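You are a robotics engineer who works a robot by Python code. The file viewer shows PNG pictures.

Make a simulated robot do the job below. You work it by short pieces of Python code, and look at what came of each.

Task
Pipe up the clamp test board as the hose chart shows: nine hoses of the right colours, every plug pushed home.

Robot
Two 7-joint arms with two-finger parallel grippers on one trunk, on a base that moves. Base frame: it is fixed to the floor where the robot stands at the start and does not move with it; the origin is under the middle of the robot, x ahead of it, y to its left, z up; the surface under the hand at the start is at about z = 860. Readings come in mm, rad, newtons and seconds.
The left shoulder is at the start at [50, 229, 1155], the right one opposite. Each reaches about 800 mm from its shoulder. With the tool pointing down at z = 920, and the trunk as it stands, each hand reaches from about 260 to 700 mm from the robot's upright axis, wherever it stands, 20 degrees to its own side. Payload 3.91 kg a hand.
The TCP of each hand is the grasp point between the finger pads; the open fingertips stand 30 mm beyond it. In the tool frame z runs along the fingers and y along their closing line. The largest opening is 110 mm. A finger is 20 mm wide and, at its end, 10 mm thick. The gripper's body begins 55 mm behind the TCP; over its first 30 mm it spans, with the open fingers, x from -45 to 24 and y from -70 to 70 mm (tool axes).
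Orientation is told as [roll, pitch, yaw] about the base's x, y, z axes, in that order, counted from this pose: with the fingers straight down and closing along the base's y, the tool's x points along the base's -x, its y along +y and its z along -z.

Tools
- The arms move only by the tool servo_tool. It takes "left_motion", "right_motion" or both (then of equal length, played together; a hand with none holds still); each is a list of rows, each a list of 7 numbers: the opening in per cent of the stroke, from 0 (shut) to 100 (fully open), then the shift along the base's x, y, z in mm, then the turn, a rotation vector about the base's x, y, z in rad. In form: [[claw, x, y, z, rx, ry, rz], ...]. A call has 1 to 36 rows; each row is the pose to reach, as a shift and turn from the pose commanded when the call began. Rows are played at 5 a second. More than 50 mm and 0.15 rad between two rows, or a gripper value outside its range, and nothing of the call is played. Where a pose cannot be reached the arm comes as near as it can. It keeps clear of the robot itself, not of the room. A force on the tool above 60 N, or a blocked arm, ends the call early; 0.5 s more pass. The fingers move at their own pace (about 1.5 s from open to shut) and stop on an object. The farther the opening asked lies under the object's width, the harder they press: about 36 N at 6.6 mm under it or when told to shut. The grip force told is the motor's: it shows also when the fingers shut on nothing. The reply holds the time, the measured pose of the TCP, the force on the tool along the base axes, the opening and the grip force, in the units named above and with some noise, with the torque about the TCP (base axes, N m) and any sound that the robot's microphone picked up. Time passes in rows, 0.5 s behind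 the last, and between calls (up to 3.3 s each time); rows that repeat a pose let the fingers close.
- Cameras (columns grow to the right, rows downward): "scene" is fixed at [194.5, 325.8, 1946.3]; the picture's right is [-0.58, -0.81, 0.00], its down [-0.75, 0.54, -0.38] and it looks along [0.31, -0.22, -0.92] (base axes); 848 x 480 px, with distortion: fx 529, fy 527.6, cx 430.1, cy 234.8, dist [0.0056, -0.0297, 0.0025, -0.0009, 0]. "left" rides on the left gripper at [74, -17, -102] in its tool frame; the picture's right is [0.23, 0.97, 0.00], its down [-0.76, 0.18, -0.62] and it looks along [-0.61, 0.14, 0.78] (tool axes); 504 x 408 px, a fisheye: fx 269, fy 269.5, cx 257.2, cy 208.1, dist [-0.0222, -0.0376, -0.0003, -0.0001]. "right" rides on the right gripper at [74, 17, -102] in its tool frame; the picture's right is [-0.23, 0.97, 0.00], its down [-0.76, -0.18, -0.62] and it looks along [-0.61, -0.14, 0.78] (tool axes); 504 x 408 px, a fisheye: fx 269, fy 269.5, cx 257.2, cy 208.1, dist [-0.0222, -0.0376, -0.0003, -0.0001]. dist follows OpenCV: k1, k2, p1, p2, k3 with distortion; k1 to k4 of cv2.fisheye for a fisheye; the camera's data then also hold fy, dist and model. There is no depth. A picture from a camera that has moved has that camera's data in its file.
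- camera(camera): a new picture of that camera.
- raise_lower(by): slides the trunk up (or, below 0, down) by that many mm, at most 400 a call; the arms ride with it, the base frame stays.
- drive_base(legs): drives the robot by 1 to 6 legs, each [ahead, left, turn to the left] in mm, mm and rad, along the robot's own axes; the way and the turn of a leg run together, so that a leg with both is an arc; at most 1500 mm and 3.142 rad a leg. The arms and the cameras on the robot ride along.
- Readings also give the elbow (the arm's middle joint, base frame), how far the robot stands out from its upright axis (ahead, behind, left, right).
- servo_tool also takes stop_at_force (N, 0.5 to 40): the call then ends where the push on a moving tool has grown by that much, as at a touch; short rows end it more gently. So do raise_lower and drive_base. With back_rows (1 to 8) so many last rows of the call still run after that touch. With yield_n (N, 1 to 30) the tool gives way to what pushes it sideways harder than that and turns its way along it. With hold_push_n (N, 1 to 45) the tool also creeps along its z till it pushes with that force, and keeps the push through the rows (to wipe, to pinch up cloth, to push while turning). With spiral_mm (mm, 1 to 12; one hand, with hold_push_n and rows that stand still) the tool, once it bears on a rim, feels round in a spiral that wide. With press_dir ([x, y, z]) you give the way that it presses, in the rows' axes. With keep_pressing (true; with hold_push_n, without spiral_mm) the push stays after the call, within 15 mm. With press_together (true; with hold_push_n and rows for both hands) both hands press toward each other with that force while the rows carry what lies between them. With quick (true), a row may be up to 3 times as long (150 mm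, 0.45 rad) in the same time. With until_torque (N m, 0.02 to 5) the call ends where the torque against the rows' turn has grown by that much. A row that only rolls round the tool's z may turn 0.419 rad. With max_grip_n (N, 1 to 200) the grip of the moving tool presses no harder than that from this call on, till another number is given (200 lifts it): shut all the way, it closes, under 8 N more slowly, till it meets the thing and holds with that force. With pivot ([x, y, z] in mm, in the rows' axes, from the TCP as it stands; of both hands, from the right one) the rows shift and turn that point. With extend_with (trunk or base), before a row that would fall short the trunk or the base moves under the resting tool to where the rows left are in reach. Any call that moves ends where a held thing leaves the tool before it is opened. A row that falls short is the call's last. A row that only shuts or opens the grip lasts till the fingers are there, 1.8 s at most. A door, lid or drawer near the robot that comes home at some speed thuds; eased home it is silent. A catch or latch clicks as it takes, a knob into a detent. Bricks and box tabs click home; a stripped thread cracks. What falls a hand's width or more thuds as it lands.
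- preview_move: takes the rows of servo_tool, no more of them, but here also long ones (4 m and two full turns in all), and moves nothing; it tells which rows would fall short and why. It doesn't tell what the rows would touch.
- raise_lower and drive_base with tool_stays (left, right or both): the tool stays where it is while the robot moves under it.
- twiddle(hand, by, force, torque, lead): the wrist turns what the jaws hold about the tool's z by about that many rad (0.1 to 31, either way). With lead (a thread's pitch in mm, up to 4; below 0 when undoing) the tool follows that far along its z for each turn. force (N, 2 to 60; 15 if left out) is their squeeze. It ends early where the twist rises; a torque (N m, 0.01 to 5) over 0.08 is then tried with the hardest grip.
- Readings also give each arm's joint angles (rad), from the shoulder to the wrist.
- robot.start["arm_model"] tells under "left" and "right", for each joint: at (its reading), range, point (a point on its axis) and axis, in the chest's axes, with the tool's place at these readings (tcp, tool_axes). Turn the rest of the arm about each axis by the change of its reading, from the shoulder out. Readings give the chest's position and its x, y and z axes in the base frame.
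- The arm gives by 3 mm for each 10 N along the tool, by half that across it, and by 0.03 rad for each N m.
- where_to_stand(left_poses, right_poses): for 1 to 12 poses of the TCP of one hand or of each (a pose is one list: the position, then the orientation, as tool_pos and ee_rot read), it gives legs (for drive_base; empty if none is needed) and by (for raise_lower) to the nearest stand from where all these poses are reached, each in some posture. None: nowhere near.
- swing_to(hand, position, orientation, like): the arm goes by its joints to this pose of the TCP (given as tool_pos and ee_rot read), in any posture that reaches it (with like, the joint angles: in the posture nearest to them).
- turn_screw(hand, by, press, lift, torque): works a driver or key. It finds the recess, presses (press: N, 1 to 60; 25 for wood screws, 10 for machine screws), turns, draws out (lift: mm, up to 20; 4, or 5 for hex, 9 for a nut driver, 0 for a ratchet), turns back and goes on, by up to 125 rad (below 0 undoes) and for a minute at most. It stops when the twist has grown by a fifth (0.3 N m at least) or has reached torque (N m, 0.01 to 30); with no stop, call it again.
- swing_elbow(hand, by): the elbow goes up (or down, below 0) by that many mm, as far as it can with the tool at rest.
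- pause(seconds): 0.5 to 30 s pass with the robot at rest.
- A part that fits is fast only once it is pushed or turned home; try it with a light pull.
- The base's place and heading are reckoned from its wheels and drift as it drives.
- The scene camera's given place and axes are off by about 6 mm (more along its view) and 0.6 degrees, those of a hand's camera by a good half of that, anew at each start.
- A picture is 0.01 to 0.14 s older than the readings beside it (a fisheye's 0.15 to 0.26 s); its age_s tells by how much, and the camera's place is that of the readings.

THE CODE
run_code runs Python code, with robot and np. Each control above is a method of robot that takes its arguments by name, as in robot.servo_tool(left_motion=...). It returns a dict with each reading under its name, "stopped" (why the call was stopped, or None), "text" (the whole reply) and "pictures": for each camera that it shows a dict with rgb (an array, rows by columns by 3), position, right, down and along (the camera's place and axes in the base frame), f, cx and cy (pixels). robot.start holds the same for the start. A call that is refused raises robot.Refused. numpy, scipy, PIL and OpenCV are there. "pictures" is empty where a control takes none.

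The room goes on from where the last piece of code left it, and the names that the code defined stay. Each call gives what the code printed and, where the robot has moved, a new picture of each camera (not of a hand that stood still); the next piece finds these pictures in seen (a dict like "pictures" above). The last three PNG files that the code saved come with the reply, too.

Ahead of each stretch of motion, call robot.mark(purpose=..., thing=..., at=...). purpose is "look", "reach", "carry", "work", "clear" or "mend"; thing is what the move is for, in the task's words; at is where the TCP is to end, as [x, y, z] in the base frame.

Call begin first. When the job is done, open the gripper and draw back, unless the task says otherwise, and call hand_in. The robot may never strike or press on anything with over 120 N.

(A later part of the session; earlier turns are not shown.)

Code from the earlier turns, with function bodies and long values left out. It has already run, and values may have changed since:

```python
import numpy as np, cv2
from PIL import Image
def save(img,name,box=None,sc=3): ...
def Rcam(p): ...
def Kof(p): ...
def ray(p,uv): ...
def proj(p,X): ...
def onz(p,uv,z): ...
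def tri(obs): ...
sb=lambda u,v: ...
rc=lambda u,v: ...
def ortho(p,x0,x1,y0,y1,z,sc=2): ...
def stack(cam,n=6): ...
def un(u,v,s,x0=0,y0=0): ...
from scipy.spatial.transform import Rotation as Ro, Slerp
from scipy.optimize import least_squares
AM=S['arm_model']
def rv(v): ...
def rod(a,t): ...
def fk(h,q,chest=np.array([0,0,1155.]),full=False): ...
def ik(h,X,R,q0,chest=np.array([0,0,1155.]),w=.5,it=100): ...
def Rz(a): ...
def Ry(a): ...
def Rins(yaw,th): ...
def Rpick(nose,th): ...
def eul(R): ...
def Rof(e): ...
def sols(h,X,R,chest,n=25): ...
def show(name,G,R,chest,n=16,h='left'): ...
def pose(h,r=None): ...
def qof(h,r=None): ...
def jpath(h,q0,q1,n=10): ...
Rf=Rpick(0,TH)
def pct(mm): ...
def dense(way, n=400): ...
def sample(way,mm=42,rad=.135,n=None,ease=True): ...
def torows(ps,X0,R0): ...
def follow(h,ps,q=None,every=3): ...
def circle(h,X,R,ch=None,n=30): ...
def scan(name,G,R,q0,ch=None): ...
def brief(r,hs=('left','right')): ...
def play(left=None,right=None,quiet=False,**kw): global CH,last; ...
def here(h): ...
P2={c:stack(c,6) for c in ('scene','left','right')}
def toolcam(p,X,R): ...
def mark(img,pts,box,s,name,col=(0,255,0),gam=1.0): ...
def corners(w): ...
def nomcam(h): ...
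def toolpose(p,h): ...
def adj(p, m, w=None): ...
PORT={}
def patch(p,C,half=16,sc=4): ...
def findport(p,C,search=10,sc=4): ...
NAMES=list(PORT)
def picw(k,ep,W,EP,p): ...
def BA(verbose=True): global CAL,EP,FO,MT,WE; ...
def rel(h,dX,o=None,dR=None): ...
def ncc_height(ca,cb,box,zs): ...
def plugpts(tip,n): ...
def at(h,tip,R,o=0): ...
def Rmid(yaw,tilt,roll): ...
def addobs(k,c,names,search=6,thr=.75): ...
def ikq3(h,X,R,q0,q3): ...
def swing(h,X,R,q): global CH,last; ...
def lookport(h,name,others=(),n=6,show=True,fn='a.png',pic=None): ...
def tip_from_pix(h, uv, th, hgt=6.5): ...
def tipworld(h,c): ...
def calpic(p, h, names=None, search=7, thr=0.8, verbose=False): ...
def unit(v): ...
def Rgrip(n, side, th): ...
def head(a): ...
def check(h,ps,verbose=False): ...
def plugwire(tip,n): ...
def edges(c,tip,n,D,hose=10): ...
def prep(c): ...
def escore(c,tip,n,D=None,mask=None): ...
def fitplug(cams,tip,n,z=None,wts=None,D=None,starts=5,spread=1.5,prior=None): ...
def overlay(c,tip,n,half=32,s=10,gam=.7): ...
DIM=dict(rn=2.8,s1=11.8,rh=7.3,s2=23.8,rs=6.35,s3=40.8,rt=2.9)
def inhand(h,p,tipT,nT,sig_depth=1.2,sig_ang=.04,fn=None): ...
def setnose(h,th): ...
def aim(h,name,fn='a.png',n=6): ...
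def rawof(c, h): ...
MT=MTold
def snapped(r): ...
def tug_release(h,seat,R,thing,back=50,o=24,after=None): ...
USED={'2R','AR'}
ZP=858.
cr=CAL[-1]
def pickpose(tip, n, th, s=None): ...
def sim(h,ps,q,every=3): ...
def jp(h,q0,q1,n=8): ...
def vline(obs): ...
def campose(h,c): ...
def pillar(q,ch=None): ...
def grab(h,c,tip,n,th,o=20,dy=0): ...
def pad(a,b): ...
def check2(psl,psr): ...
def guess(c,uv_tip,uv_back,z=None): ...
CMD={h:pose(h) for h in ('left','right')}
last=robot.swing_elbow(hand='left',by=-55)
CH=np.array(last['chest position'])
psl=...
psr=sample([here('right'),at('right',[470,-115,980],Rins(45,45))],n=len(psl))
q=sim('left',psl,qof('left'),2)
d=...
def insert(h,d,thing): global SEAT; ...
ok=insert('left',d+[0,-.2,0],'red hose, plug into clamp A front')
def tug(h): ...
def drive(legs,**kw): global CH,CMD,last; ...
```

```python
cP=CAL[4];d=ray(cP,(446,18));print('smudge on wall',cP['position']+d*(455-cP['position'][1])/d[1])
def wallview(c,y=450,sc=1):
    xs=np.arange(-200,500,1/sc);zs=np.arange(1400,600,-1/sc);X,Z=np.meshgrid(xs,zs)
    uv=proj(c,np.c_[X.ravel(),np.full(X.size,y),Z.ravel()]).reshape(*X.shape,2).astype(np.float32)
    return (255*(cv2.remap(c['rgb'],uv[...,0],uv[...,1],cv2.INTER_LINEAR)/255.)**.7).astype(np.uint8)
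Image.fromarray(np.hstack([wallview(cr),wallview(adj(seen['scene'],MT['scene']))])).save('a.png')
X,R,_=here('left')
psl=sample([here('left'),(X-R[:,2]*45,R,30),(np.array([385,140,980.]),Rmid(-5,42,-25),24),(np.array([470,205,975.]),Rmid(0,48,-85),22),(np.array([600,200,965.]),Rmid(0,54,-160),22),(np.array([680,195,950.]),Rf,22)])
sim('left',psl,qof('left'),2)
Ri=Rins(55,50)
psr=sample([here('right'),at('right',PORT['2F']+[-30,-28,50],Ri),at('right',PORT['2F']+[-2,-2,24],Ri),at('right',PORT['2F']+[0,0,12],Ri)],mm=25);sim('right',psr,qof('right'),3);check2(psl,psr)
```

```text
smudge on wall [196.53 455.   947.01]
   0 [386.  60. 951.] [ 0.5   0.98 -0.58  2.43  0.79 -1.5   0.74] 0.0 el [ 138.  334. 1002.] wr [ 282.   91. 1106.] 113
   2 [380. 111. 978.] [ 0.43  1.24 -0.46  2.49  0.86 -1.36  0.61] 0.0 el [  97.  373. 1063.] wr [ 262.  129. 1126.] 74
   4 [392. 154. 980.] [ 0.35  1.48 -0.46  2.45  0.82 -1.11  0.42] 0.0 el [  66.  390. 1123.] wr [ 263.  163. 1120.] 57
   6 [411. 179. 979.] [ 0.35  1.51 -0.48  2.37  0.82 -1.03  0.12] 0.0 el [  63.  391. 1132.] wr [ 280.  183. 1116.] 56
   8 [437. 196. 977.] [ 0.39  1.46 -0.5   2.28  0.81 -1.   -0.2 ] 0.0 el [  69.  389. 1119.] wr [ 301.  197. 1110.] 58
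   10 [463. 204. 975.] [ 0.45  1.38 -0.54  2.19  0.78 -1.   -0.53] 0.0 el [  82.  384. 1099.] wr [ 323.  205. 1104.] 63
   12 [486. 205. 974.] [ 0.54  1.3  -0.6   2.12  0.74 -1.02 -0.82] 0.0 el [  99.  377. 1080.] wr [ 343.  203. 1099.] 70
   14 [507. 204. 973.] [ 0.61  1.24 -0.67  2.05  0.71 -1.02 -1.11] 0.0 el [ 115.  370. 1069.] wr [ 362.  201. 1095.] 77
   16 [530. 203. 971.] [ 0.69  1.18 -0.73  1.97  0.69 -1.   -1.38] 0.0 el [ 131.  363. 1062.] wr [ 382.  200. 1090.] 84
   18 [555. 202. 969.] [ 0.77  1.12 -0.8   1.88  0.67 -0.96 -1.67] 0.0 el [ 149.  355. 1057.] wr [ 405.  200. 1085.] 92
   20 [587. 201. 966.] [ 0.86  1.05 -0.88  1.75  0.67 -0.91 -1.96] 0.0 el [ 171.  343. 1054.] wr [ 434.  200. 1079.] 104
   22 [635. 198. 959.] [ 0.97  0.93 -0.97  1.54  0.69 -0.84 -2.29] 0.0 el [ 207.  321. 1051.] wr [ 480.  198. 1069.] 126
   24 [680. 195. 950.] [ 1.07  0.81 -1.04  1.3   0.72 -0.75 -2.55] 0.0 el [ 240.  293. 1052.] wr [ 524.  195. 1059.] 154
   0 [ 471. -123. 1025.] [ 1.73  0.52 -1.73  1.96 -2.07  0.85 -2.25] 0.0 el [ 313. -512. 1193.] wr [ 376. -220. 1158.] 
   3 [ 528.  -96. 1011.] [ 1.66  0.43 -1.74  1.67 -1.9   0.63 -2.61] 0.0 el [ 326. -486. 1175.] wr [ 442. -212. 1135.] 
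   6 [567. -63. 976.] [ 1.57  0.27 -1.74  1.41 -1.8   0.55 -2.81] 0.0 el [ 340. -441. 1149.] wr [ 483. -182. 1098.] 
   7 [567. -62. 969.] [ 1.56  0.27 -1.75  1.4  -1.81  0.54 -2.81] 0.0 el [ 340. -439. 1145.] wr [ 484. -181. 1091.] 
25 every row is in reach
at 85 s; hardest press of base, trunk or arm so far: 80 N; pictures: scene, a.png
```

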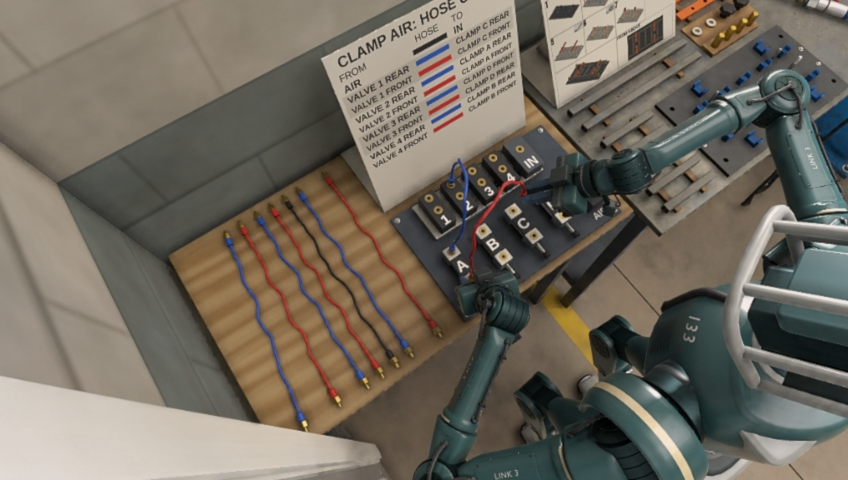

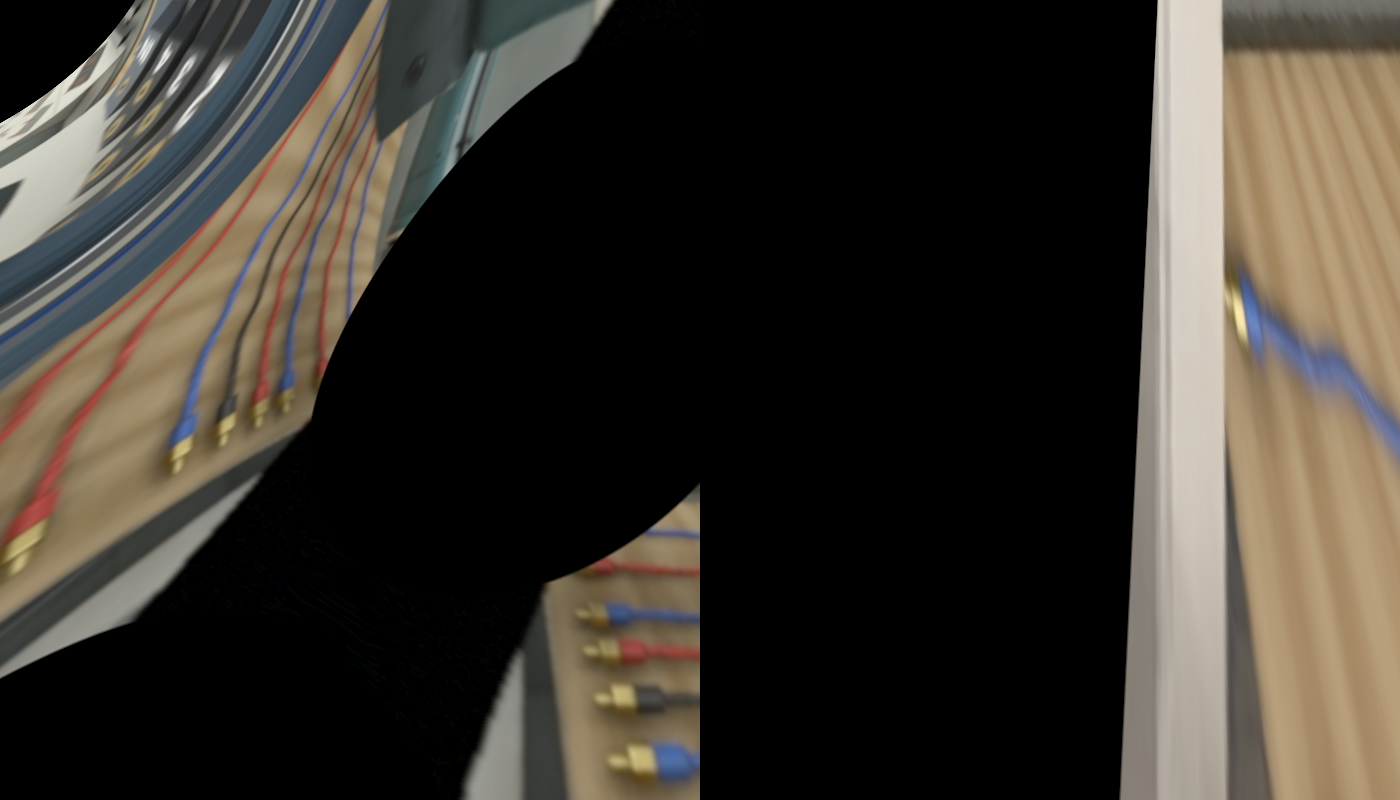

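```python
Image.fromarray(wallview(CAL[4],450,1.3)).save('a.png')
mark(P2['right']['rgb'],[[0,0]],(390,0,490,70),10,'b.png',gam=.6)
for y in (455,400):
    for uv in [(437,13),(452,20)]:
        d=ray(cP,uv);print(y,cP['position']+d*(y-cP['position'][1])/d[1])
```

```text
455 [184.6  455.   913.27]
455 [198.07 455.   970.66]
400 [197.57 400.   935.2 ]
400 [210.15 400.   988.83]
at 85 s; hardest press of base, trunk or arm so far: 80 N; pictures: a.png, b.png
```

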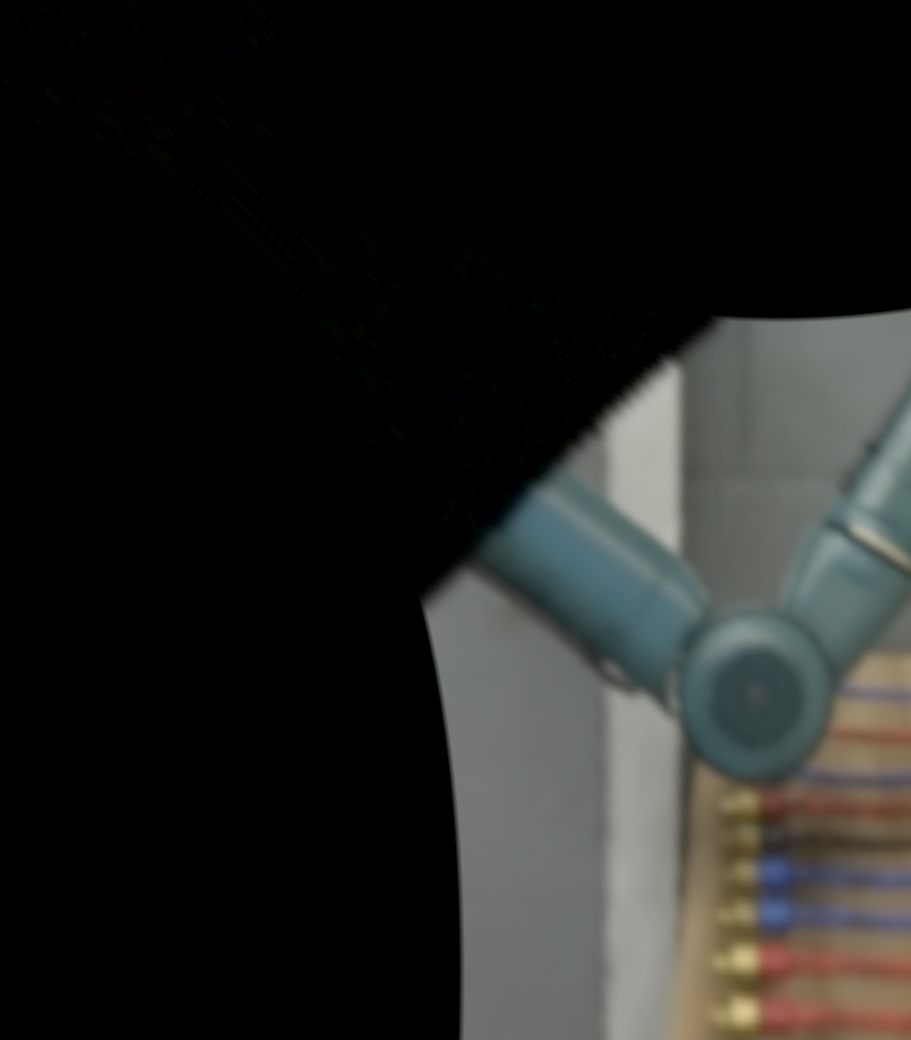

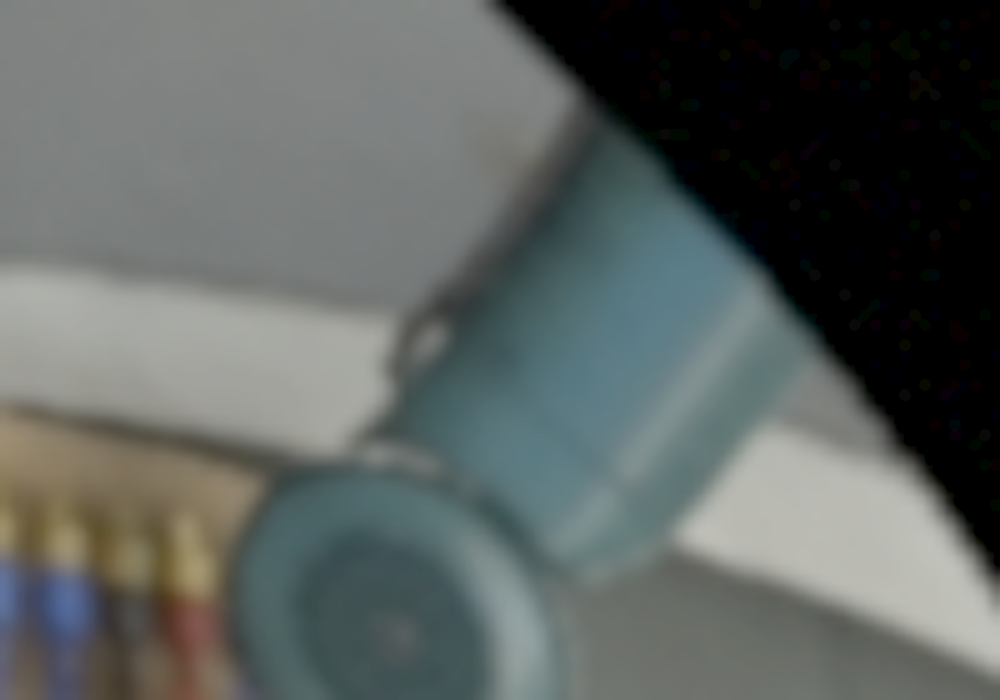

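```python
last=robot.swing_elbow(hand='left',by=-95);CH=np.array(last['chest position']);brief(last,('left',))
sim('left',psl,qof('left'),2);check2(psl,psr)
```

```text
t 86.2 stopped: None
left [400.1  57.6 931.5] F [0.3, 0.7, 0.0] T [-0.01, -0.03, 0.0] w 32.1 g 0.1 q [ 0.23  0.54 -0.23  2.37  0.56 -1.74  0.34] el [120. 239. 896.]
  >> hardest press of base, trunk or arm so far: 80 N
  >> stops so far: 1
   0 [386.  60. 951.] [ 0.25  0.55 -0.2   2.43  0.6  -1.82  0.36] 0.0 el [122. 239. 899.] wr [ 282.   91. 1106.] 208
   2 [380. 111. 978.] [ 0.19  0.69 -0.03  2.49  0.69 -1.77  0.19] 0.0 el [100. 278. 921.] wr [ 262.  129. 1126.] 169
   4 [392. 154. 980.] [ 0.06  0.81  0.1   2.45  0.71 -1.6  -0.09] 0.0 el [ 69. 307. 942.] wr [ 263.  163. 1120.] 140
   6 [411. 179. 979.] [ 0.04  0.91  0.11  2.37  0.74 -1.47 -0.34] 0.0 el [ 63. 327. 965.] wr [ 280.  183. 1116.] 120
   8 [437. 196. 977.] [ 0.07  0.99  0.05  2.28  0.74 -1.35 -0.58] 0.0 el [ 68. 341. 986.] wr [ 301.  197. 1110.] 106
   10 [463. 204. 975.] [ 0.15  1.04 -0.06  2.19  0.73 -1.25 -0.82] 0.0 el [  80.  348. 1000.] wr [ 323.  205. 1104.] 99
   12 [486. 205. 974.] [ 0.27  1.05 -0.2   2.11  0.7  -1.2  -1.05] 0.0 el [  97.  349. 1007.] wr [ 343.  203. 1099.] 98
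   14 [507. 204. 973.] [ 0.38  1.05 -0.31  2.05  0.68 -1.16 -1.3 ] 0.0 el [ 112.  347. 1012.] wr [ 362.  201. 1095.] 100
   16 [530. 203. 971.] [ 0.48  1.03 -0.42  1.97  0.65 -1.11 -1.55] 0.0 el [ 128.  344. 1015.] wr [ 382.  200. 1090.] 103
   18 [555. 202. 969.] [ 0.58  1.   -0.52  1.88  0.64 -1.06 -1.81] 0.0 el [ 147.  338. 1016.] wr [ 405.  200. 1085.] 109
   20 [587. 201. 966.] [ 0.69  0.96 -0.62  1.75  0.64 -0.99 -2.1 ] 0.0 el [ 169.  328. 1018.] wr [ 434.  200. 1079.] 119
   22 [635. 198. 959.] [ 0.83  0.86 -0.74  1.53  0.65 -0.91 -2.42] 0.0 el [ 204.  306. 1020.] wr [ 480.  198. 1069.] 141
   24 [680. 195. 950.] [ 0.95  0.74 -0.82  1.3   0.67 -0.82 -2.66] 0.0 el [ 238.  280. 1026.] wr [ 524.  195. 1059.] 167
25 every row is in reach
at 86 s; hardest press of base, trunk or arm so far: 80 N; pictures: scene
```

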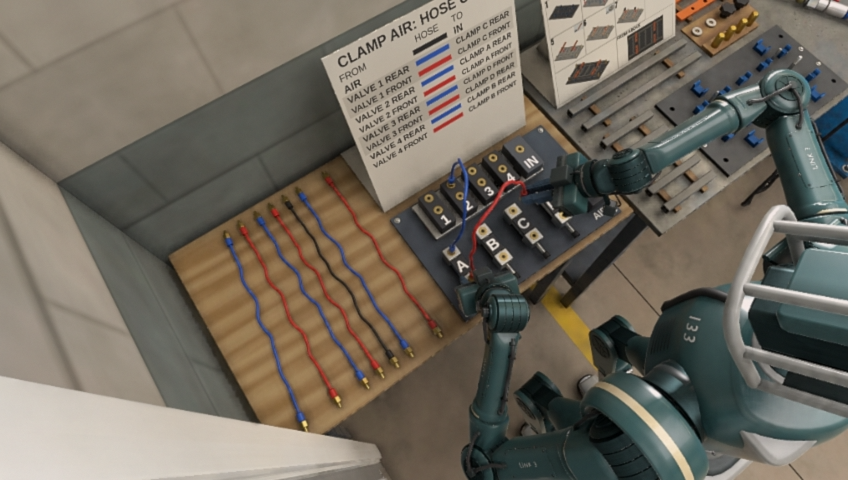

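```python
psl=sample([here('left'),(X-R[:,2]*42,R,30),(np.array([390,125,975.]),Rins(0,38),24),(np.array([490,150,975.]),Rins(0,44),22),(np.array([620,165,970.]),Rmid(0,50,-25),22)])
q=qof('left');ys=[]
for X_,R_,o in psl:
    q,e=ik('left',X_,R_,q,CH);ys.append(fk('left',q,CH,True)[2][3].round())
print(np.array(ys).T,q)
if max(y[1] for y in ys)<310 and check2(psl,psr):
    robot.mark(purpose='carry',thing='red hose, plug for valve 2 front',at=list(map(float,psr[-1][0])))
    a,b=pad(psl,psr);play(a,b+[]) if len(psl)>=len(psr)+2 else play(a+[a[-1]]*2,b+[b[-1]]*2)
    d,p,c=aim('right','2F')
```

```text
[[121. 125. 117. 111. 120. 138. 157. 174. 192. 210. 217.]
 [239. 243. 250. 253. 254. 250. 247. 248. 247. 242. 240.]
 [899. 903. 905. 905. 909. 913. 919. 930. 941. 952. 957.]] [ 0.67  0.56 -0.31  1.62  0.47 -1.25 -0.13]
11 every row is in reach
t 88.7 stopped: None
left [621.  165.4 973.5] F [-0.6, -0.1, -0.1] T [0.02, -0.03, 0.02] w 22.8 g 0.0 q [ 0.73  0.66 -0.45  1.62  0.54 -1.21 -0.02] el [215. 266. 978.]
right [566.7 -60.1 968.6] F [-0.3, -0.7, -0.3] T [0.04, -0.01, -0.03] w 12.0 g 35.7 q [ 1.56  0.27 -1.76  1.4  -1.8   0.53 -2.81] el [ 341. -438. 1147.]
  >> left joints allow a turn about the tool's z of: [3.491, -4.014]
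  >> right joints allow a turn about the tool's z of: [6.283, -0.175]
  >> hardest press of base, trunk or arm so far: 80 N
  >> stops so far: 1
cal ['3R', '3F', '4R', '4F', 'BR'] [-2.3  -3.17 -0.35 -0.38 -0.1  -2.07] rms px 0.16
port-tip [  2.03   2.05 -12.04] score 0.95 model [  1.66   2.05 -12.04] nose [-0.004, 0.004, -1.0] cam-CMD [0.6  1.13 0.4 ]
at 89 s; hardest press of base, trunk or arm so far: 80 N; pictures: scene, right, left, a.png
```

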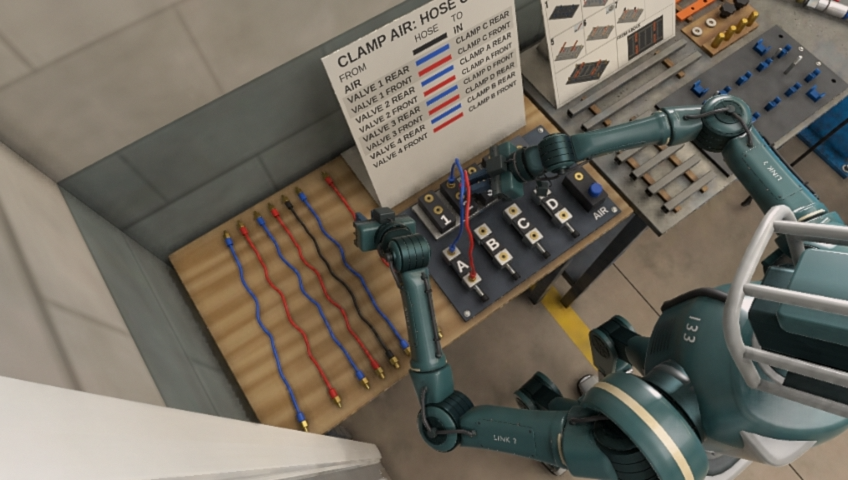

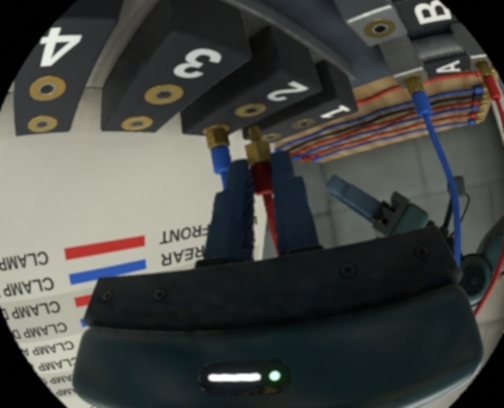

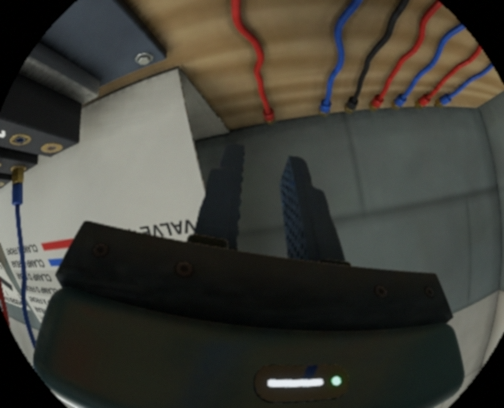

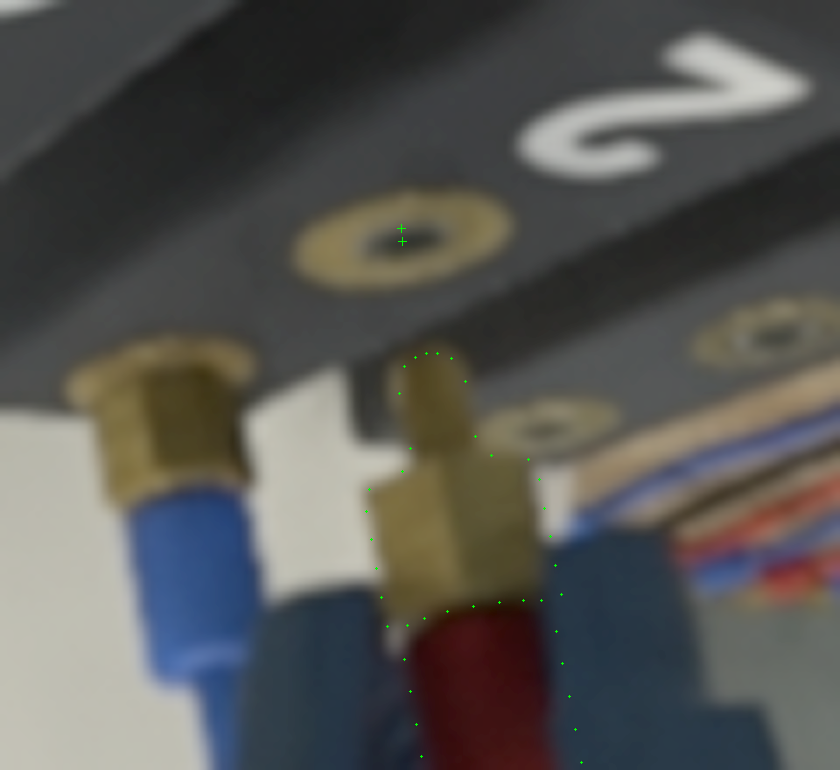

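```python
ok=insert('right',np.array([1.8,2.0,-11.6]),'red hose, plug into valve 2 front')
save(stack('right',4)['rgb'],'a.png',(180,70,340,200),6)
if ok: ok=tug('right')
```

```text
t 90.2 stopped: None
right [568.4 -59.  953.1] F [-0.2, -1.2, 3.6] T [0.04, -0.04, 0.0] w 12.0 g 35.9 q [ 1.53  0.25 -1.76  1.37 -1.83  0.5  -2.81] el [ 342. -435. 1133.]
  >> right joints allow a turn about the tool's z of: [6.283, -0.175]
  >> hardest press of base, trunk or arm so far: 80 N
  >> stops so far: 1
depth 3.9
t 91.5 stopped: None
right [568.7 -59.6 943.3] F [-2.1, -3.3, 16.9] T [0.21, -0.09, -0.02] w 12.0 g 35.8 q [ 1.51  0.25 -1.77  1.37 -1.86  0.47 -2.8 ] el [ 339. -434. 1130.]
  >> right joints allow a turn about the tool's z of: [6.283, -1.745]
  >> heard: snap
  >> hardest press of base, trunk or arm so far: 80 N
  >> stops so far: 1
depth 13.7 snap True
t 92.3 stopped: None
right [569.2 -59.6 945.2] F [1.7, 2.5, -4.5] T [0.07, -0.09, 0.0] w 12.0 g 36.6 q [ 1.52  0.25 -1.77  1.37 -1.83  0.5  -2.81] el [ 341. -433. 1132.]
  >> right joints allow a turn about the tool's z of: [6.283, -0.175]
  >> hardest press of base, trunk or arm so far: 80 N
  >> stops so far: 1
pull -4.5 N
at 92 s; hardest press of base, trunk or arm so far: 80 N; pictures: scene, right, a.png
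```

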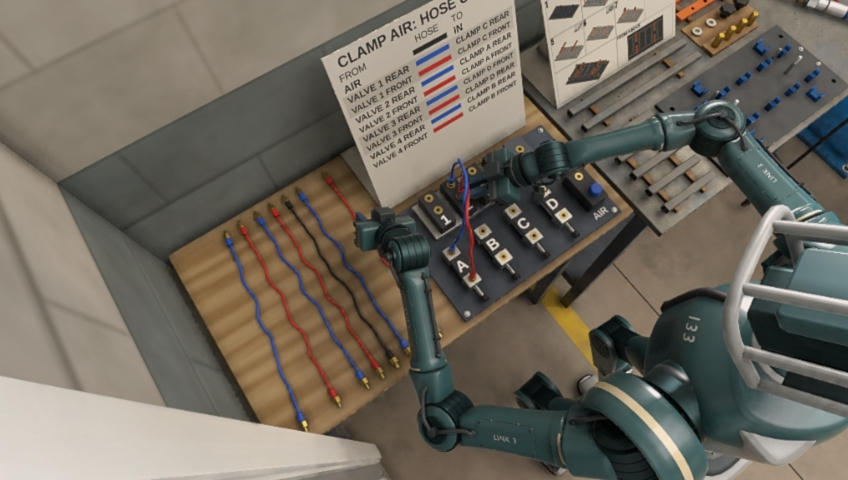

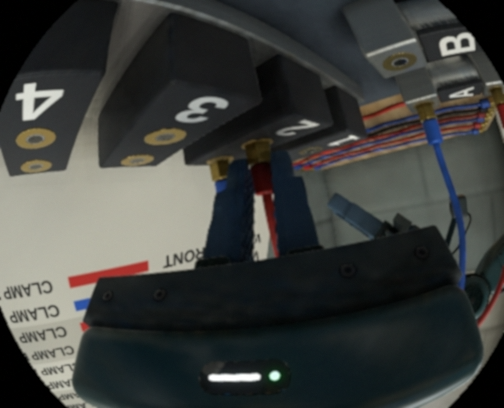

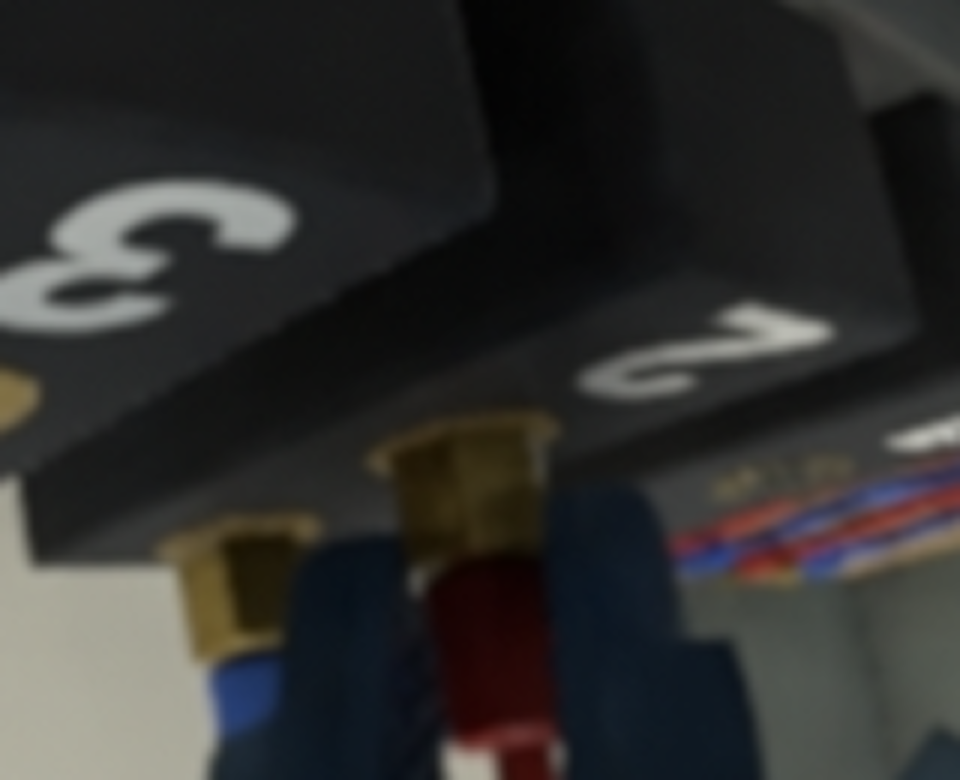

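```python
USED|={'2F','AF'}
def release(h,thing,back=50,o=22,after=None,other=None):
    seat,R=SEAT;seat=seat+[0,0,1]
    way=[(seat,R,o),(seat-R[:,2]*back,R,o)]+(after or [])
    ps=[(seat,R,o)]*2+sample(way,mm=34)
    robot.mark(purpose='clear',thing=thing,at=list(map(float,way[-1][0])))
    if other is None: return play(**{h:ps})
    return play(**{h:ps,('left' if h=='right' else 'right'):other})
release('right','red hose at valve 2 front',60,22,[(np.array([420,-270,1040.]),Rins(50,38),36)])
robot.mark(purpose='reach',thing='black hose, far plug',at=[790,275,877])
drive([[92,-32,-0.26]],tool_stays='both')
CR=np.array(last['chest axes']).T;print(CR)
_fk=fk
def fk(h,q,chest=None,full=False):
    chest=CH if chest is None else chest
    X,R,pts,ax=_fk(h,q,np.zeros(3),True)
    X=CR@X+chest;R=CR@R
    return (X,R,pts@CR.T+chest,ax@CR.T) if full else (X,R)
for h in ('left','right'): print(fk(h,qof(h))[0],pose(h)[0])
```

```text
t 95.4 stopped: None
right [ 418.4 -270.5 1040. ] F [0.5, -0.3, -0.5] T [-0.02, 0.01, -0.02] w 36.0 g 0.0 q [ 1.88  1.   -1.78  2.21 -1.65  0.89 -2.74] el [ 209. -628. 1206.]
  >> right joints allow a turn about the tool's z of: [5.76, -0.175]
  >> hardest press of base, trunk or arm so far: 80 N
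  >> stops so far: 1
t 98.8 stopped: None
left [626.8 162.7 971.5] F [0.6, 0.5, 0.3] T [-0.02, -0.02, -0.01] w 22.8 g 0.0 q [-0.35  1.03  0.5   2.12  0.74 -1.13  0.1 ] el [ 221.  289. 1008.]
right [ 420.2 -269.8 1038.6] F [0.5, 0.9, 0.8] T [-0.01, 0.02, -0.02] w 36.0 g 0.0 q [ 1.85  0.62 -1.71  2.28 -1.78  0.88 -2.47] el [ 267. -652. 1224.]
  >> hardest press of base, trunk or arm so far: 80 N
  >> stops so far: 1
chest [  75.3 -188.8 1153.2] [75.7, -189.0, -0.266]
[[ 0.96  0.27  0.  ]
 [-0.27  0.96 -0.  ]
 [-0.    0.    1.  ]]
[625.36 162.39 972.11] [626.8 162.7 971.5]
[ 420.08 -270.28 1038.89] [ 420.2 -269.8 1038.6]
at 99 s; hardest press of base, trunk or arm so far: 80 N; pictures: scene, right, left
```

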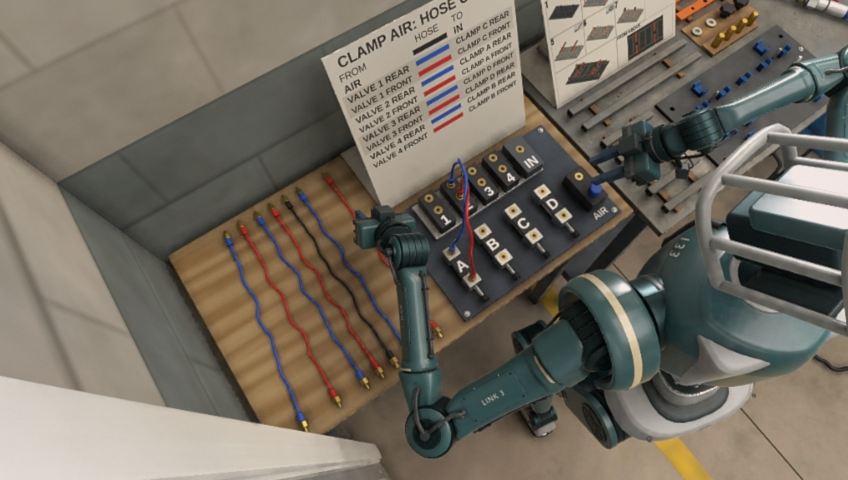

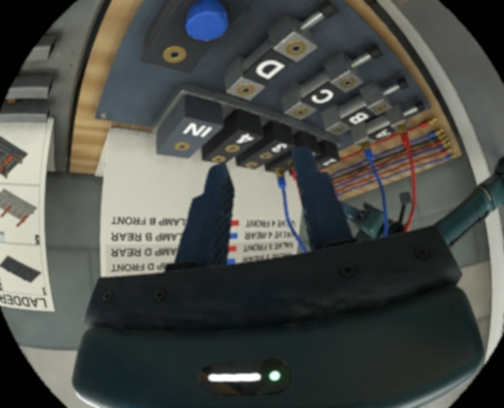

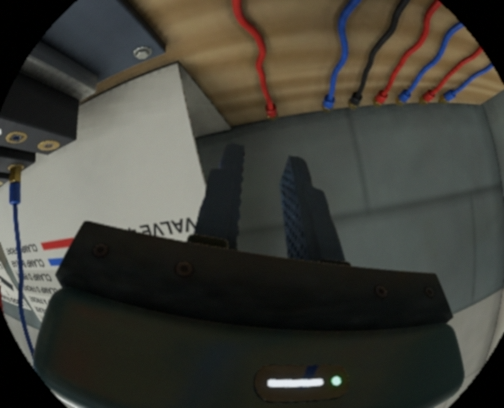

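```python
SW=np.zeros(6);ROW={2:169.,4:240.,5:275.,6:311.,7:346.,8:387.,9:423.};FAR={k:np.array([839.5,y,ZP]) for k,y in ROW.items()}
def free(): return [n for n in NAMES if n not in USED]
def scenecam(p): return adj(p,MT['scene'],SW)
def rebase(pics,search=12):
    global SW
    ob=[]
    for h,p in pics:
        c=adj(p,MT[h])
        for n in free():
            uv=proj(c,PORT[n])
            if not(8<uv[0]<496 and 8<uv[1]<400) or np.hypot(uv[0]-257,uv[1]-208)>265: continue
            X,s=findport(c,PORT[n],search)
            if s>.86 and np.linalg.norm(X-PORT[n])<search-.1: ob.append((c,n,proj(c,X)))
    c0=np.array([520,-100,0.])
    T=lambda x,P:rv([0,0,x[2]/1000])@(P-c0)+c0+[x[0],x[1],0]
    s=least_squares(lambda x:np.r_[np.concatenate([(proj(c,T(x,PORT[n])+[0,0,x[3]])-uv)/.4 for c,n,uv in ob]),x[:3]/[6,6,8],x[3]/.7],np.zeros(4),loss='soft_l1')
    x=s.x;print('drift',x,[n for _,n,_ in ob],'rms %.2f'%(.4*np.sqrt(np.mean(s.fun[:-4]**2))))
    for n in NAMES: PORT[n]=T(x,PORT[n])
    for k in FAR: FAR[k]=T(x,FAR[k])
    pos=scenecam(P2['scene'])['position'];SW=SW+np.r_[T(x,pos)-pos,0,0,x[2]/1000]
Q={c:stack(c,5) for c in ('left','right')};rebase([('left',Q['left']),('right',Q['right'])])
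Xg,Rg=pickpose(FAR[5],[1,0,0],35);XhL=Xg+[-8,3,42]
psl=sample([here('left'),(np.array([700,225,975.]),Rmid(0,53,-105),22),(XhL,Rf,21)])
q=sim('left',psl,qof('left'),4);check('left',psl)
Rp=Rmid(-25,45,-50)
lift=sample([(Xg,Rg,0),(Xg+[-8,0,35],Rg,0),at('left',[750,235,1040],Rmid(-3,55,-150)),at('left',[640,150,1250],Rmid(-10,52,-105)),at('left',[560,30,1330],Rmid(-20,48,-70)),at('left',[520,-60,1250],Rp)])
q2=sim('left',lift,q,3);print(len(lift))
sim('left',sample([lift[-1],at('left',[590,-200,1050],Rins(-30,35)),at('left',PORT['IN'],Rins(-30,35))]),q2,3)
```

```text
drift [ 2.09 -0.47 -6.5  -0.66] ['1R', '4F', 'BF', 'CR', 'CF', 'DR', 'DF', 'IN', 'AIR'] rms 0.58
   0 [630. 166. 972.] [-0.36  1.06  0.5   2.09  0.76 -1.1   0.03] 0.0 el [ 224.  293. 1012.] wr [ 485.  167. 1094.] 154
   4 [656. 190. 974.] [-0.46  1.21  0.51  1.97  0.82 -0.94 -0.43] 0.0 el [ 235.  310. 1056.] wr [ 508.  189. 1093.] 137
   8 [684. 213. 975.] [-0.55  1.36  0.51  1.83  0.89 -0.76 -0.91] 0.0 el [ 251.  317. 1096.] wr [ 533.  212. 1091.] 130
   12 [714. 234. 973.] [-0.64  1.52  0.47  1.67  0.98 -0.57 -1.39] 0.0 el [ 276.  315. 1137.] wr [ 561.  234. 1086.] 132
   16 [747. 255. 953.] [-0.79  1.75  0.35  1.47  1.03 -0.29 -1.74] 0.0 el [ 321.  296. 1184.] wr [ 593.  254. 1064.] 151
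   20 [783. 274. 922.] [-1.09  1.96  0.37  1.2   0.9  -0.02 -1.9 ] 0.0 el [ 375.  261. 1194.] wr [ 627.  274. 1031.] 193
   21 [786. 275. 919.] [-1.13  1.97  0.38  1.18  0.88  0.   -1.91] 0.0 el [ 379.  258. 1192.] wr [ 630.  275. 1028.] 197
left 22 rows; err 0.0 pillar 130 elbow z min 1012 end q [-1.13  1.97  0.38  1.18  0.88  0.   -1.91] el [ 379.  258. 1192.] | every row is in reach
   0 [789. 272. 901.] [-1.15  2.11  0.17  1.14  1.74  0.16 -2.56] 0.0 el [ 406.  231. 1202.] wr [ 633.  272. 1010.] 231
   3 [ 735.  251. 1006.] [-0.47  2.2  -0.34  1.55  2.01  0.11 -2.49] 0.0 el [ 345.  239. 1302.] wr [ 580.  256. 1115.] 209
   6 [ 678.  217. 1107.] [ 0.01  2.34 -0.52  1.82  2.2  -0.09 -2.33] 0.0 el [ 261.  236. 1362.] wr [ 525.  228. 1218.] 211
   9 [ 631.  180. 1213.] [ 0.28  2.49 -0.47  1.89  2.44 -0.4  -2.13] 0.0 el [ 188.  220. 1390.] wr [ 482.  199. 1328.] 227
   12 [ 579.  124. 1305.] [ 0.44  2.57 -0.26  1.87  2.5  -0.74 -1.67] 0.0 el [ 141.  210. 1394.] wr [ 435.  155. 1426.] 237
   15 [ 527.   39. 1367.] [ 0.46  2.57  0.07  1.82  2.53 -1.01 -1.11] 0.0 el [ 136.  206. 1396.] wr [ 393.   85. 1494.] 241
   18 [ 491.  -48. 1304.] [ 0.42  2.57  0.24  2.1   2.47 -0.89 -0.51] 0.0 el [ 141.  202. 1401.] wr [ 368.    8. 1438.] 245
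   19 [ 488.  -56. 1292.] [ 0.41  2.57  0.25  2.14  2.45 -0.86 -0.44] 0.0 el [ 143.  201. 1402.] wr [ 366.    1. 1427.] 246
20
   0 [ 499.  -73. 1278.] [ 0.32  2.57  0.31  2.14  2.39 -0.83 -0.29] 0.0 el [ 165.  194. 1409.] wr [ 380.  -17. 1415.] 253
   3 [ 548. -145. 1195.] [-0.17  2.57  0.59  2.11  2.   -0.77  0.49] 0.0 el [ 287.  156. 1412.] wr [ 440.  -93. 1342.] 291
   6 [ 574. -193. 1093.] [-0.63  2.57  0.78  2.06  1.61 -0.78  1.13] 0.0 el [ 389.  125. 1361.] wr [ 480. -138. 1248.] 328
   9 [ 584. -217.  974.] [-1.09  2.57  0.93  2.03  1.1  -0.86  1.42] 0.0 el [ 461.  104. 1267.] wr [ 489. -162. 1130.] 368
   10 [ 584. -218.  960.] [-1.14  2.57  0.94  2.02  1.05 -0.87  1.44] 0.0 el [ 466.  102. 1254.] wr [ 489. -164. 1116.] 371
at 99 s; hardest press of base, trunk or arm so far: 80 N; pictures: scene
```

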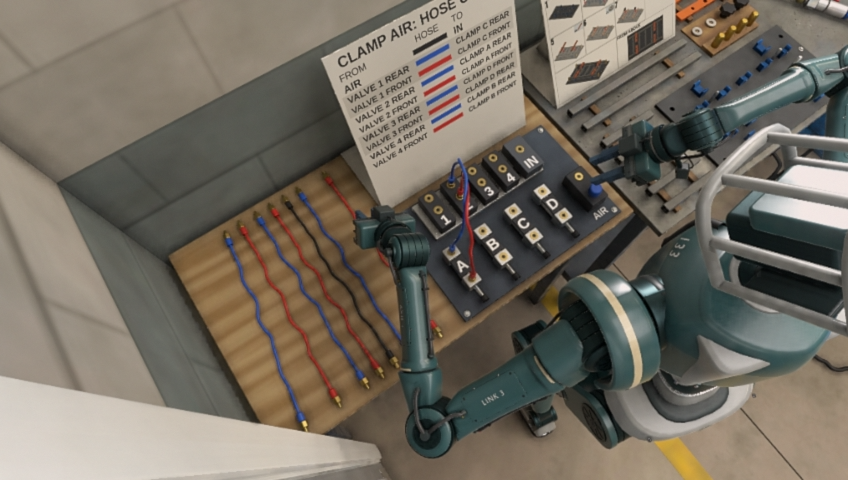

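```python
psl=sample([here('left'),(np.array([730,225,975.]),Rmid(0,50,-50),22),(np.array([770,262,960.]),Rmid(0,54,-120),22),(XhL,Rf,21)])
q=sim('left',psl,qof('left'),3);check('left',psl)
q2=sim('left',lift,q,3);print(len(lift))
sim('left',sample([lift[-1],at('left',[590,-200,1050],Rins(-30,35)),at('left',PORT['IN'],Rins(-30,35))]),q2,3)
```

```text
0 [648. 175. 972.] [-0.31  1.1   0.45  2.02  0.79 -1.07  0.02] 0.0 el [ 236.  295. 1020.] wr [ 502.  176. 1095.] 152
   3 [731. 226. 975.] [ 0.14  1.25  0.    1.6   0.96 -0.89 -0.51] 0.0 el [ 295.  293. 1059.] wr [ 585.  226. 1097.] 154
   6 [750. 243. 973.] [ 0.27  1.26 -0.14  1.48  1.   -0.82 -0.95] 0.0 el [ 307.  290. 1065.] wr [ 602.  241. 1092.] 157
   9 [761. 254. 968.] [ 0.35  1.27 -0.24  1.41  1.04 -0.74 -1.38] 0.0 el [ 312.  289. 1069.] wr [ 610.  252. 1083.] 158
   12 [769. 261. 961.] [ 0.4   1.27 -0.33  1.35  1.08 -0.67 -1.81] 0.0 el [ 316.  288. 1071.] wr [ 616.  261. 1073.] 159
   15 [777. 268. 950.] [ 0.46  1.26 -0.41  1.29  1.11 -0.62 -2.24] 0.0 el [ 322.  284. 1069.] wr [ 622.  268. 1061.] 163
   18 [783. 273. 934.] [ 0.51  1.24 -0.49  1.22  1.15 -0.57 -2.67] 0.0 el [ 328.  280. 1066.] wr [ 628.  273. 1044.] 167
   21 [786. 275. 919.] [ 0.54  1.22 -0.55  1.18  1.18 -0.51 -3.  ] 0.0 el [ 332.  277. 1063.] wr [ 630.  275. 1028.] 170
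left 22 rows; err 0.0 pillar 146 elbow z min 1020 end q [ 0.54  1.22 -0.55  1.18  1.18 -0.51 -3.  ] el [ 332.  277. 1063.] | every row is in reach
   0 [789. 272. 901.] [ 0.56  1.2  -0.61  1.14  1.18 -0.47 -3.  ] 0.0 el [ 337.  272. 1058.] wr [ 633.  272. 1010.] 175
   3 [ 735.  251. 1006.] [ 0.47  1.57 -0.58  1.55  1.21 -0.54 -2.37] 0.0 el [ 286.  312. 1150.] wr [ 580.  256. 1115.] 135
   6 [ 678.  217. 1107.] [ 0.59  1.85 -0.58  1.82  1.41 -0.65 -1.97] 0.0 el [ 238.  316. 1225.] wr [ 525.  228. 1218.] 131
   9 [ 631.  180. 1213.] [ 0.63  1.96 -0.31  1.89  1.67 -0.92 -1.7 ] 0.0 el [ 212.  311. 1256.] wr [ 482.  199. 1328.] 136
   12 [ 579.  124. 1305.] [ 0.51  2.15  0.02  1.87  1.97 -1.08 -1.33] 0.0 el [ 190.  286. 1311.] wr [ 435.  155. 1426.] 161
   15 [ 527.   39. 1367.] [ 0.42  2.38  0.25  1.82  2.3  -1.14 -0.94] 0.0 el [ 169.  242. 1369.] wr [ 393.   85. 1494.] 205
   18 [ 491.  -48. 1304.] [ 0.41  2.53  0.27  2.1   2.42 -0.91 -0.47] 0.0 el [ 148.  209. 1396.] wr [ 368.    8. 1438.] 238
   19 [ 488.  -56. 1292.] [ 0.41  2.55  0.27  2.14  2.43 -0.87 -0.42] 0.0 el [ 147.  205. 1399.] wr [ 366.    1. 1427.] 242
20
   0 [ 499.  -73. 1278.] [ 0.32  2.57  0.31  2.14  2.39 -0.83 -0.29] 0.0 el [ 165.  194. 1409.] wr [ 380.  -17. 1415.] 253
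   3 [ 548. -145. 1195.] [-0.17  2.57  0.59  2.11  2.   -0.77  0.49] 0.0 el [ 287.  156. 1412.] wr [ 440.  -93. 1342.] 291
   6 [ 574. -193. 1093.] [-0.63  2.57  0.78  2.06  1.61 -0.78  1.13] 0.0 el [ 389.  125. 1361.] wr [ 480. -138. 1248.] 328
   9 [ 584. -217.  974.] [-1.09  2.57  0.93  2.03  1.1  -0.86  1.42] 0.0 el [ 461.  104. 1267.] wr [ 489. -162. 1130.] 368
   10 [ 584. -218.  960.] [-1.14  2.57  0.94  2.02  1.05 -0.87  1.44] 0.0 el [ 466.  102. 1254.] wr [ 489. -164. 1116.] 371
at 99 s; hardest press of base, trunk or arm so far: 80 N; pictures: scene
```

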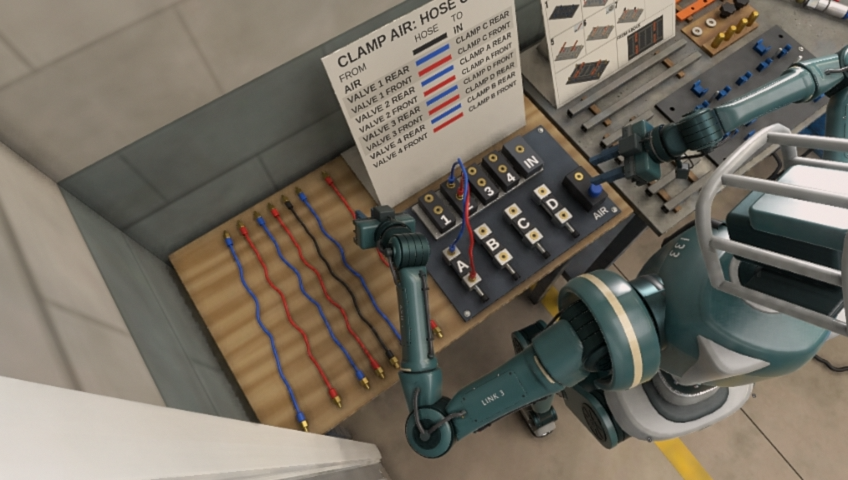

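```python
def swivel(h,q):
    pts=fk(h,q,CH,True)[2];a=unit(pts[5]-pts[1]);e=pts[3]-pts[1];e=e-a*(e@a)
    dn=unit(np.array([0,0,-1.])+a*a[2]);out=np.cross(dn,a)*(-1 if h=='left' else 1)
    return np.degrees(np.arctan2(e@out,e@dn))
def iksw(h,X,R,q0,sw):
    lo,hi=np.array(AM[h]['range']).T
    def f(x):
        p,r=fk(h,x,CH);return np.r_[p-X,200*Ro.from_matrix(r@R.T).as_rotvec(),.5*(swivel(h,x)-sw)]
    s=least_squares(f,np.clip(q0,lo+1e-3,hi-1e-3),bounds=(lo,hi),max_nfev=100);return s.x
def sim(h,ps,q,every=3):
    for i,(X,R,o) in enumerate(ps):
        q,e=ik(h,X,R,q,CH);pts=fk(h,q,CH,True)[2]
        if i%every==0 or i==len(ps)-1 or e>1: print('  ',i,q,'%.0f'%e,'el',pts[3].round(),'wr',pts[5].round(),'sw %.0f'%swivel(h,q),round(pillar(q)) if h=='left' else '')
    return q
CH0=CH.copy();print(swivel('left',qof('left')))
lift=sample([(Xg,Rg,0),(Xg+[-8,0,35],Rg,0),at('left',[770,235,1040],Rmid(-3,56,-140)),at('left',[690,130,1250],Rmid(-10,56,-90)),at('left',[600,20,1320],Rmid(-20,52,-60)),at('left',[530,-70,1250],Rp)])
down=sample([lift[-1],at('left',[590,-200,1050],Rins(-30,35)),at('left',PORT['IN'],Rins(-30,35))])
for dz,sw in ((0,30),(80,30),(80,60)):
    CH=CH0+[0,0,dz];q=iksw('left',Xg,Rg,[.5,.8,-.3,1.1,.6,-.6,-2.8],sw);print('trunk',dz,'sw',sw,q)
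    q2=sim('left',lift,q,4);sim('left',down,q2,5)
CH=CH0
```

```text
62.256852504642524
trunk 0 sw 30 [ 0.42  1.02 -0.27  1.12  0.9  -0.57 -3.  ]
   0 [ 0.56  1.2  -0.6   1.14  1.18 -0.47 -3.  ] 0 el [ 336.  272. 1058.] wr [ 633.  272. 1010.] sw 81 175
   4 [ 0.46  1.56 -0.53  1.57  1.21 -0.58 -2.19] 0 el [ 288.  312. 1149.] wr [ 581.  250. 1130.] sw 92 135
   8 [ 0.6   1.68 -0.31  1.78  1.37 -0.93 -1.63] 0 el [ 267.  316. 1186.] wr [ 535.  207. 1269.] sw 83 131
   12 [ 1.35  1.17 -0.33  1.81  1.18 -1.76 -1.11] 0 el [ 382.  258. 1144.] wr [ 483.  142. 1403.] sw 40 197
   16 [ 1.86  0.97 -0.65  1.88  1.44 -2.01 -0.32] 0 el [ 417.  213. 1221.] wr [ 407.   50. 1473.] sw 43 252
   19 [ 1.81  0.92 -0.7   2.11  1.56 -1.99  0.07] 0 el [ 430.  198. 1216.] wr [ 376.   -9. 1427.] sw 57 270
   0 [ 1.78  0.89 -0.74  2.11  1.52 -1.96  0.16] 0 el [ 437.  189. 1211.] wr [ 389.  -26. 1414.] sw 60 281
   5 [ 1.44  0.7  -0.97  2.07  1.17 -1.75  0.83] 0 el [ 472.  134. 1133.] wr [ 471. -128. 1281.] sw 68 345
   10 [ 1.13  0.67 -1.18  2.02  0.79 -1.46  0.97] 0 el [ 457.  128. 1051.] wr [ 489. -164. 1116.] sw 70 345
trunk 80 sw 30 [ 0.45  0.93 -0.43  0.93  0.9  -0.36 -3.  ]
   0 [ 0.98  1.17 -1.51  0.95  1.54 -0.09 -3.  ] 1 el [ 371.  255. 1157.] wr [ 633.  272. 1010.] sw 110 198
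   4 [ 0.97  1.51 -1.26  1.51  1.01 -0.37 -1.98] 0 el [ 299.  307. 1217.] wr [ 581.  250. 1130.] sw 101 140
   8 [ 1.14  1.68 -1.07  1.85  1.21 -0.74 -1.53] 0 el [ 257.  320. 1249.] wr [ 535.  207. 1269.] sw 89 127
   12 [ 1.39  1.54 -0.79  1.99  1.34 -1.28 -0.97] 0 el [ 291.  310. 1243.] wr [ 483.  142. 1403.] sw 69 137
   16 [ 1.68  1.2  -0.71  2.14  1.48 -1.76 -0.25] 0 el [ 377.  261. 1262.] wr [ 407.   50. 1473.] sw 56 193
   19 [ 1.64  1.1  -0.77  2.34  1.51 -1.78  0.12] 0 el [ 402.  239. 1259.] wr [ 376.   -9. 1427.] sw 66 223
   0 [ 1.61  1.05 -0.81  2.33  1.45 -1.77  0.22] 0 el [ 414.  227. 1254.] wr [ 389.  -26. 1414.] sw 68 238
   5 [ 1.28  0.77 -1.07  2.15  1.   -1.6   0.87] 0 el [ 458.  154. 1176.] wr [ 471. -128. 1281.] sw 71 322
   10 [ 0.99  0.67 -1.27  1.95  0.62 -1.3   0.99] 0 el [ 440.  132. 1098.] wr [ 489. -164. 1116.] sw 71 335
trunk 80 sw 60 [ 0.54  1.   -0.66  0.9   1.06 -0.28 -3.  ]
   0 [ 0.99  1.17 -1.52  0.95  1.55 -0.09 -3.  ] 1 el [ 371.  255. 1158.] wr [ 633.  272. 1010.] sw 110 198
   4 [ 0.97  1.51 -1.27  1.51  1.01 -0.37 -1.98] 0 el [ 299.  307. 1217.] wr [ 581.  250. 1130.] sw 101 140
   8 [ 1.15  1.68 -1.07  1.85  1.21 -0.74 -1.53] 0 el [ 257.  320. 1248.] wr [ 535.  207. 1269.] sw 89 127
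   12 [ 1.4   1.54 -0.8   1.99  1.34 -1.28 -0.97] 0 el [ 291.  310. 1243.] wr [ 483.  142. 1403.] sw 69 137
   16 [ 1.69  1.21 -0.71  2.14  1.49 -1.76 -0.25] 0 el [ 376.  261. 1262.] wr [ 407.   50. 1473.] sw 56 193
   19 [ 1.65  1.1  -0.77  2.34  1.51 -1.78  0.12] 0 el [ 402.  239. 1259.] wr [ 376.   -9. 1427.] sw 66 222
   0 [ 1.62  1.05 -0.82  2.33  1.45 -1.77  0.22] 0 el [ 414.  227. 1255.] wr [ 389.  -26. 1414.] sw 68 237
   5 [ 1.29  0.77 -1.08  2.15  1.01 -1.6   0.87] 0 el [ 458.  154. 1177.] wr [ 471. -128. 1281.] sw 71 322
   10 [ 0.99  0.67 -1.28  1.95  0.62 -1.3   0.99] 0 el [ 440.  132. 1099.] wr [ 489. -164. 1116.] sw 71 335
at 99 s; hardest press of base, trunk or arm so far: 80 N; pictures: none, as the robot has not moved
```

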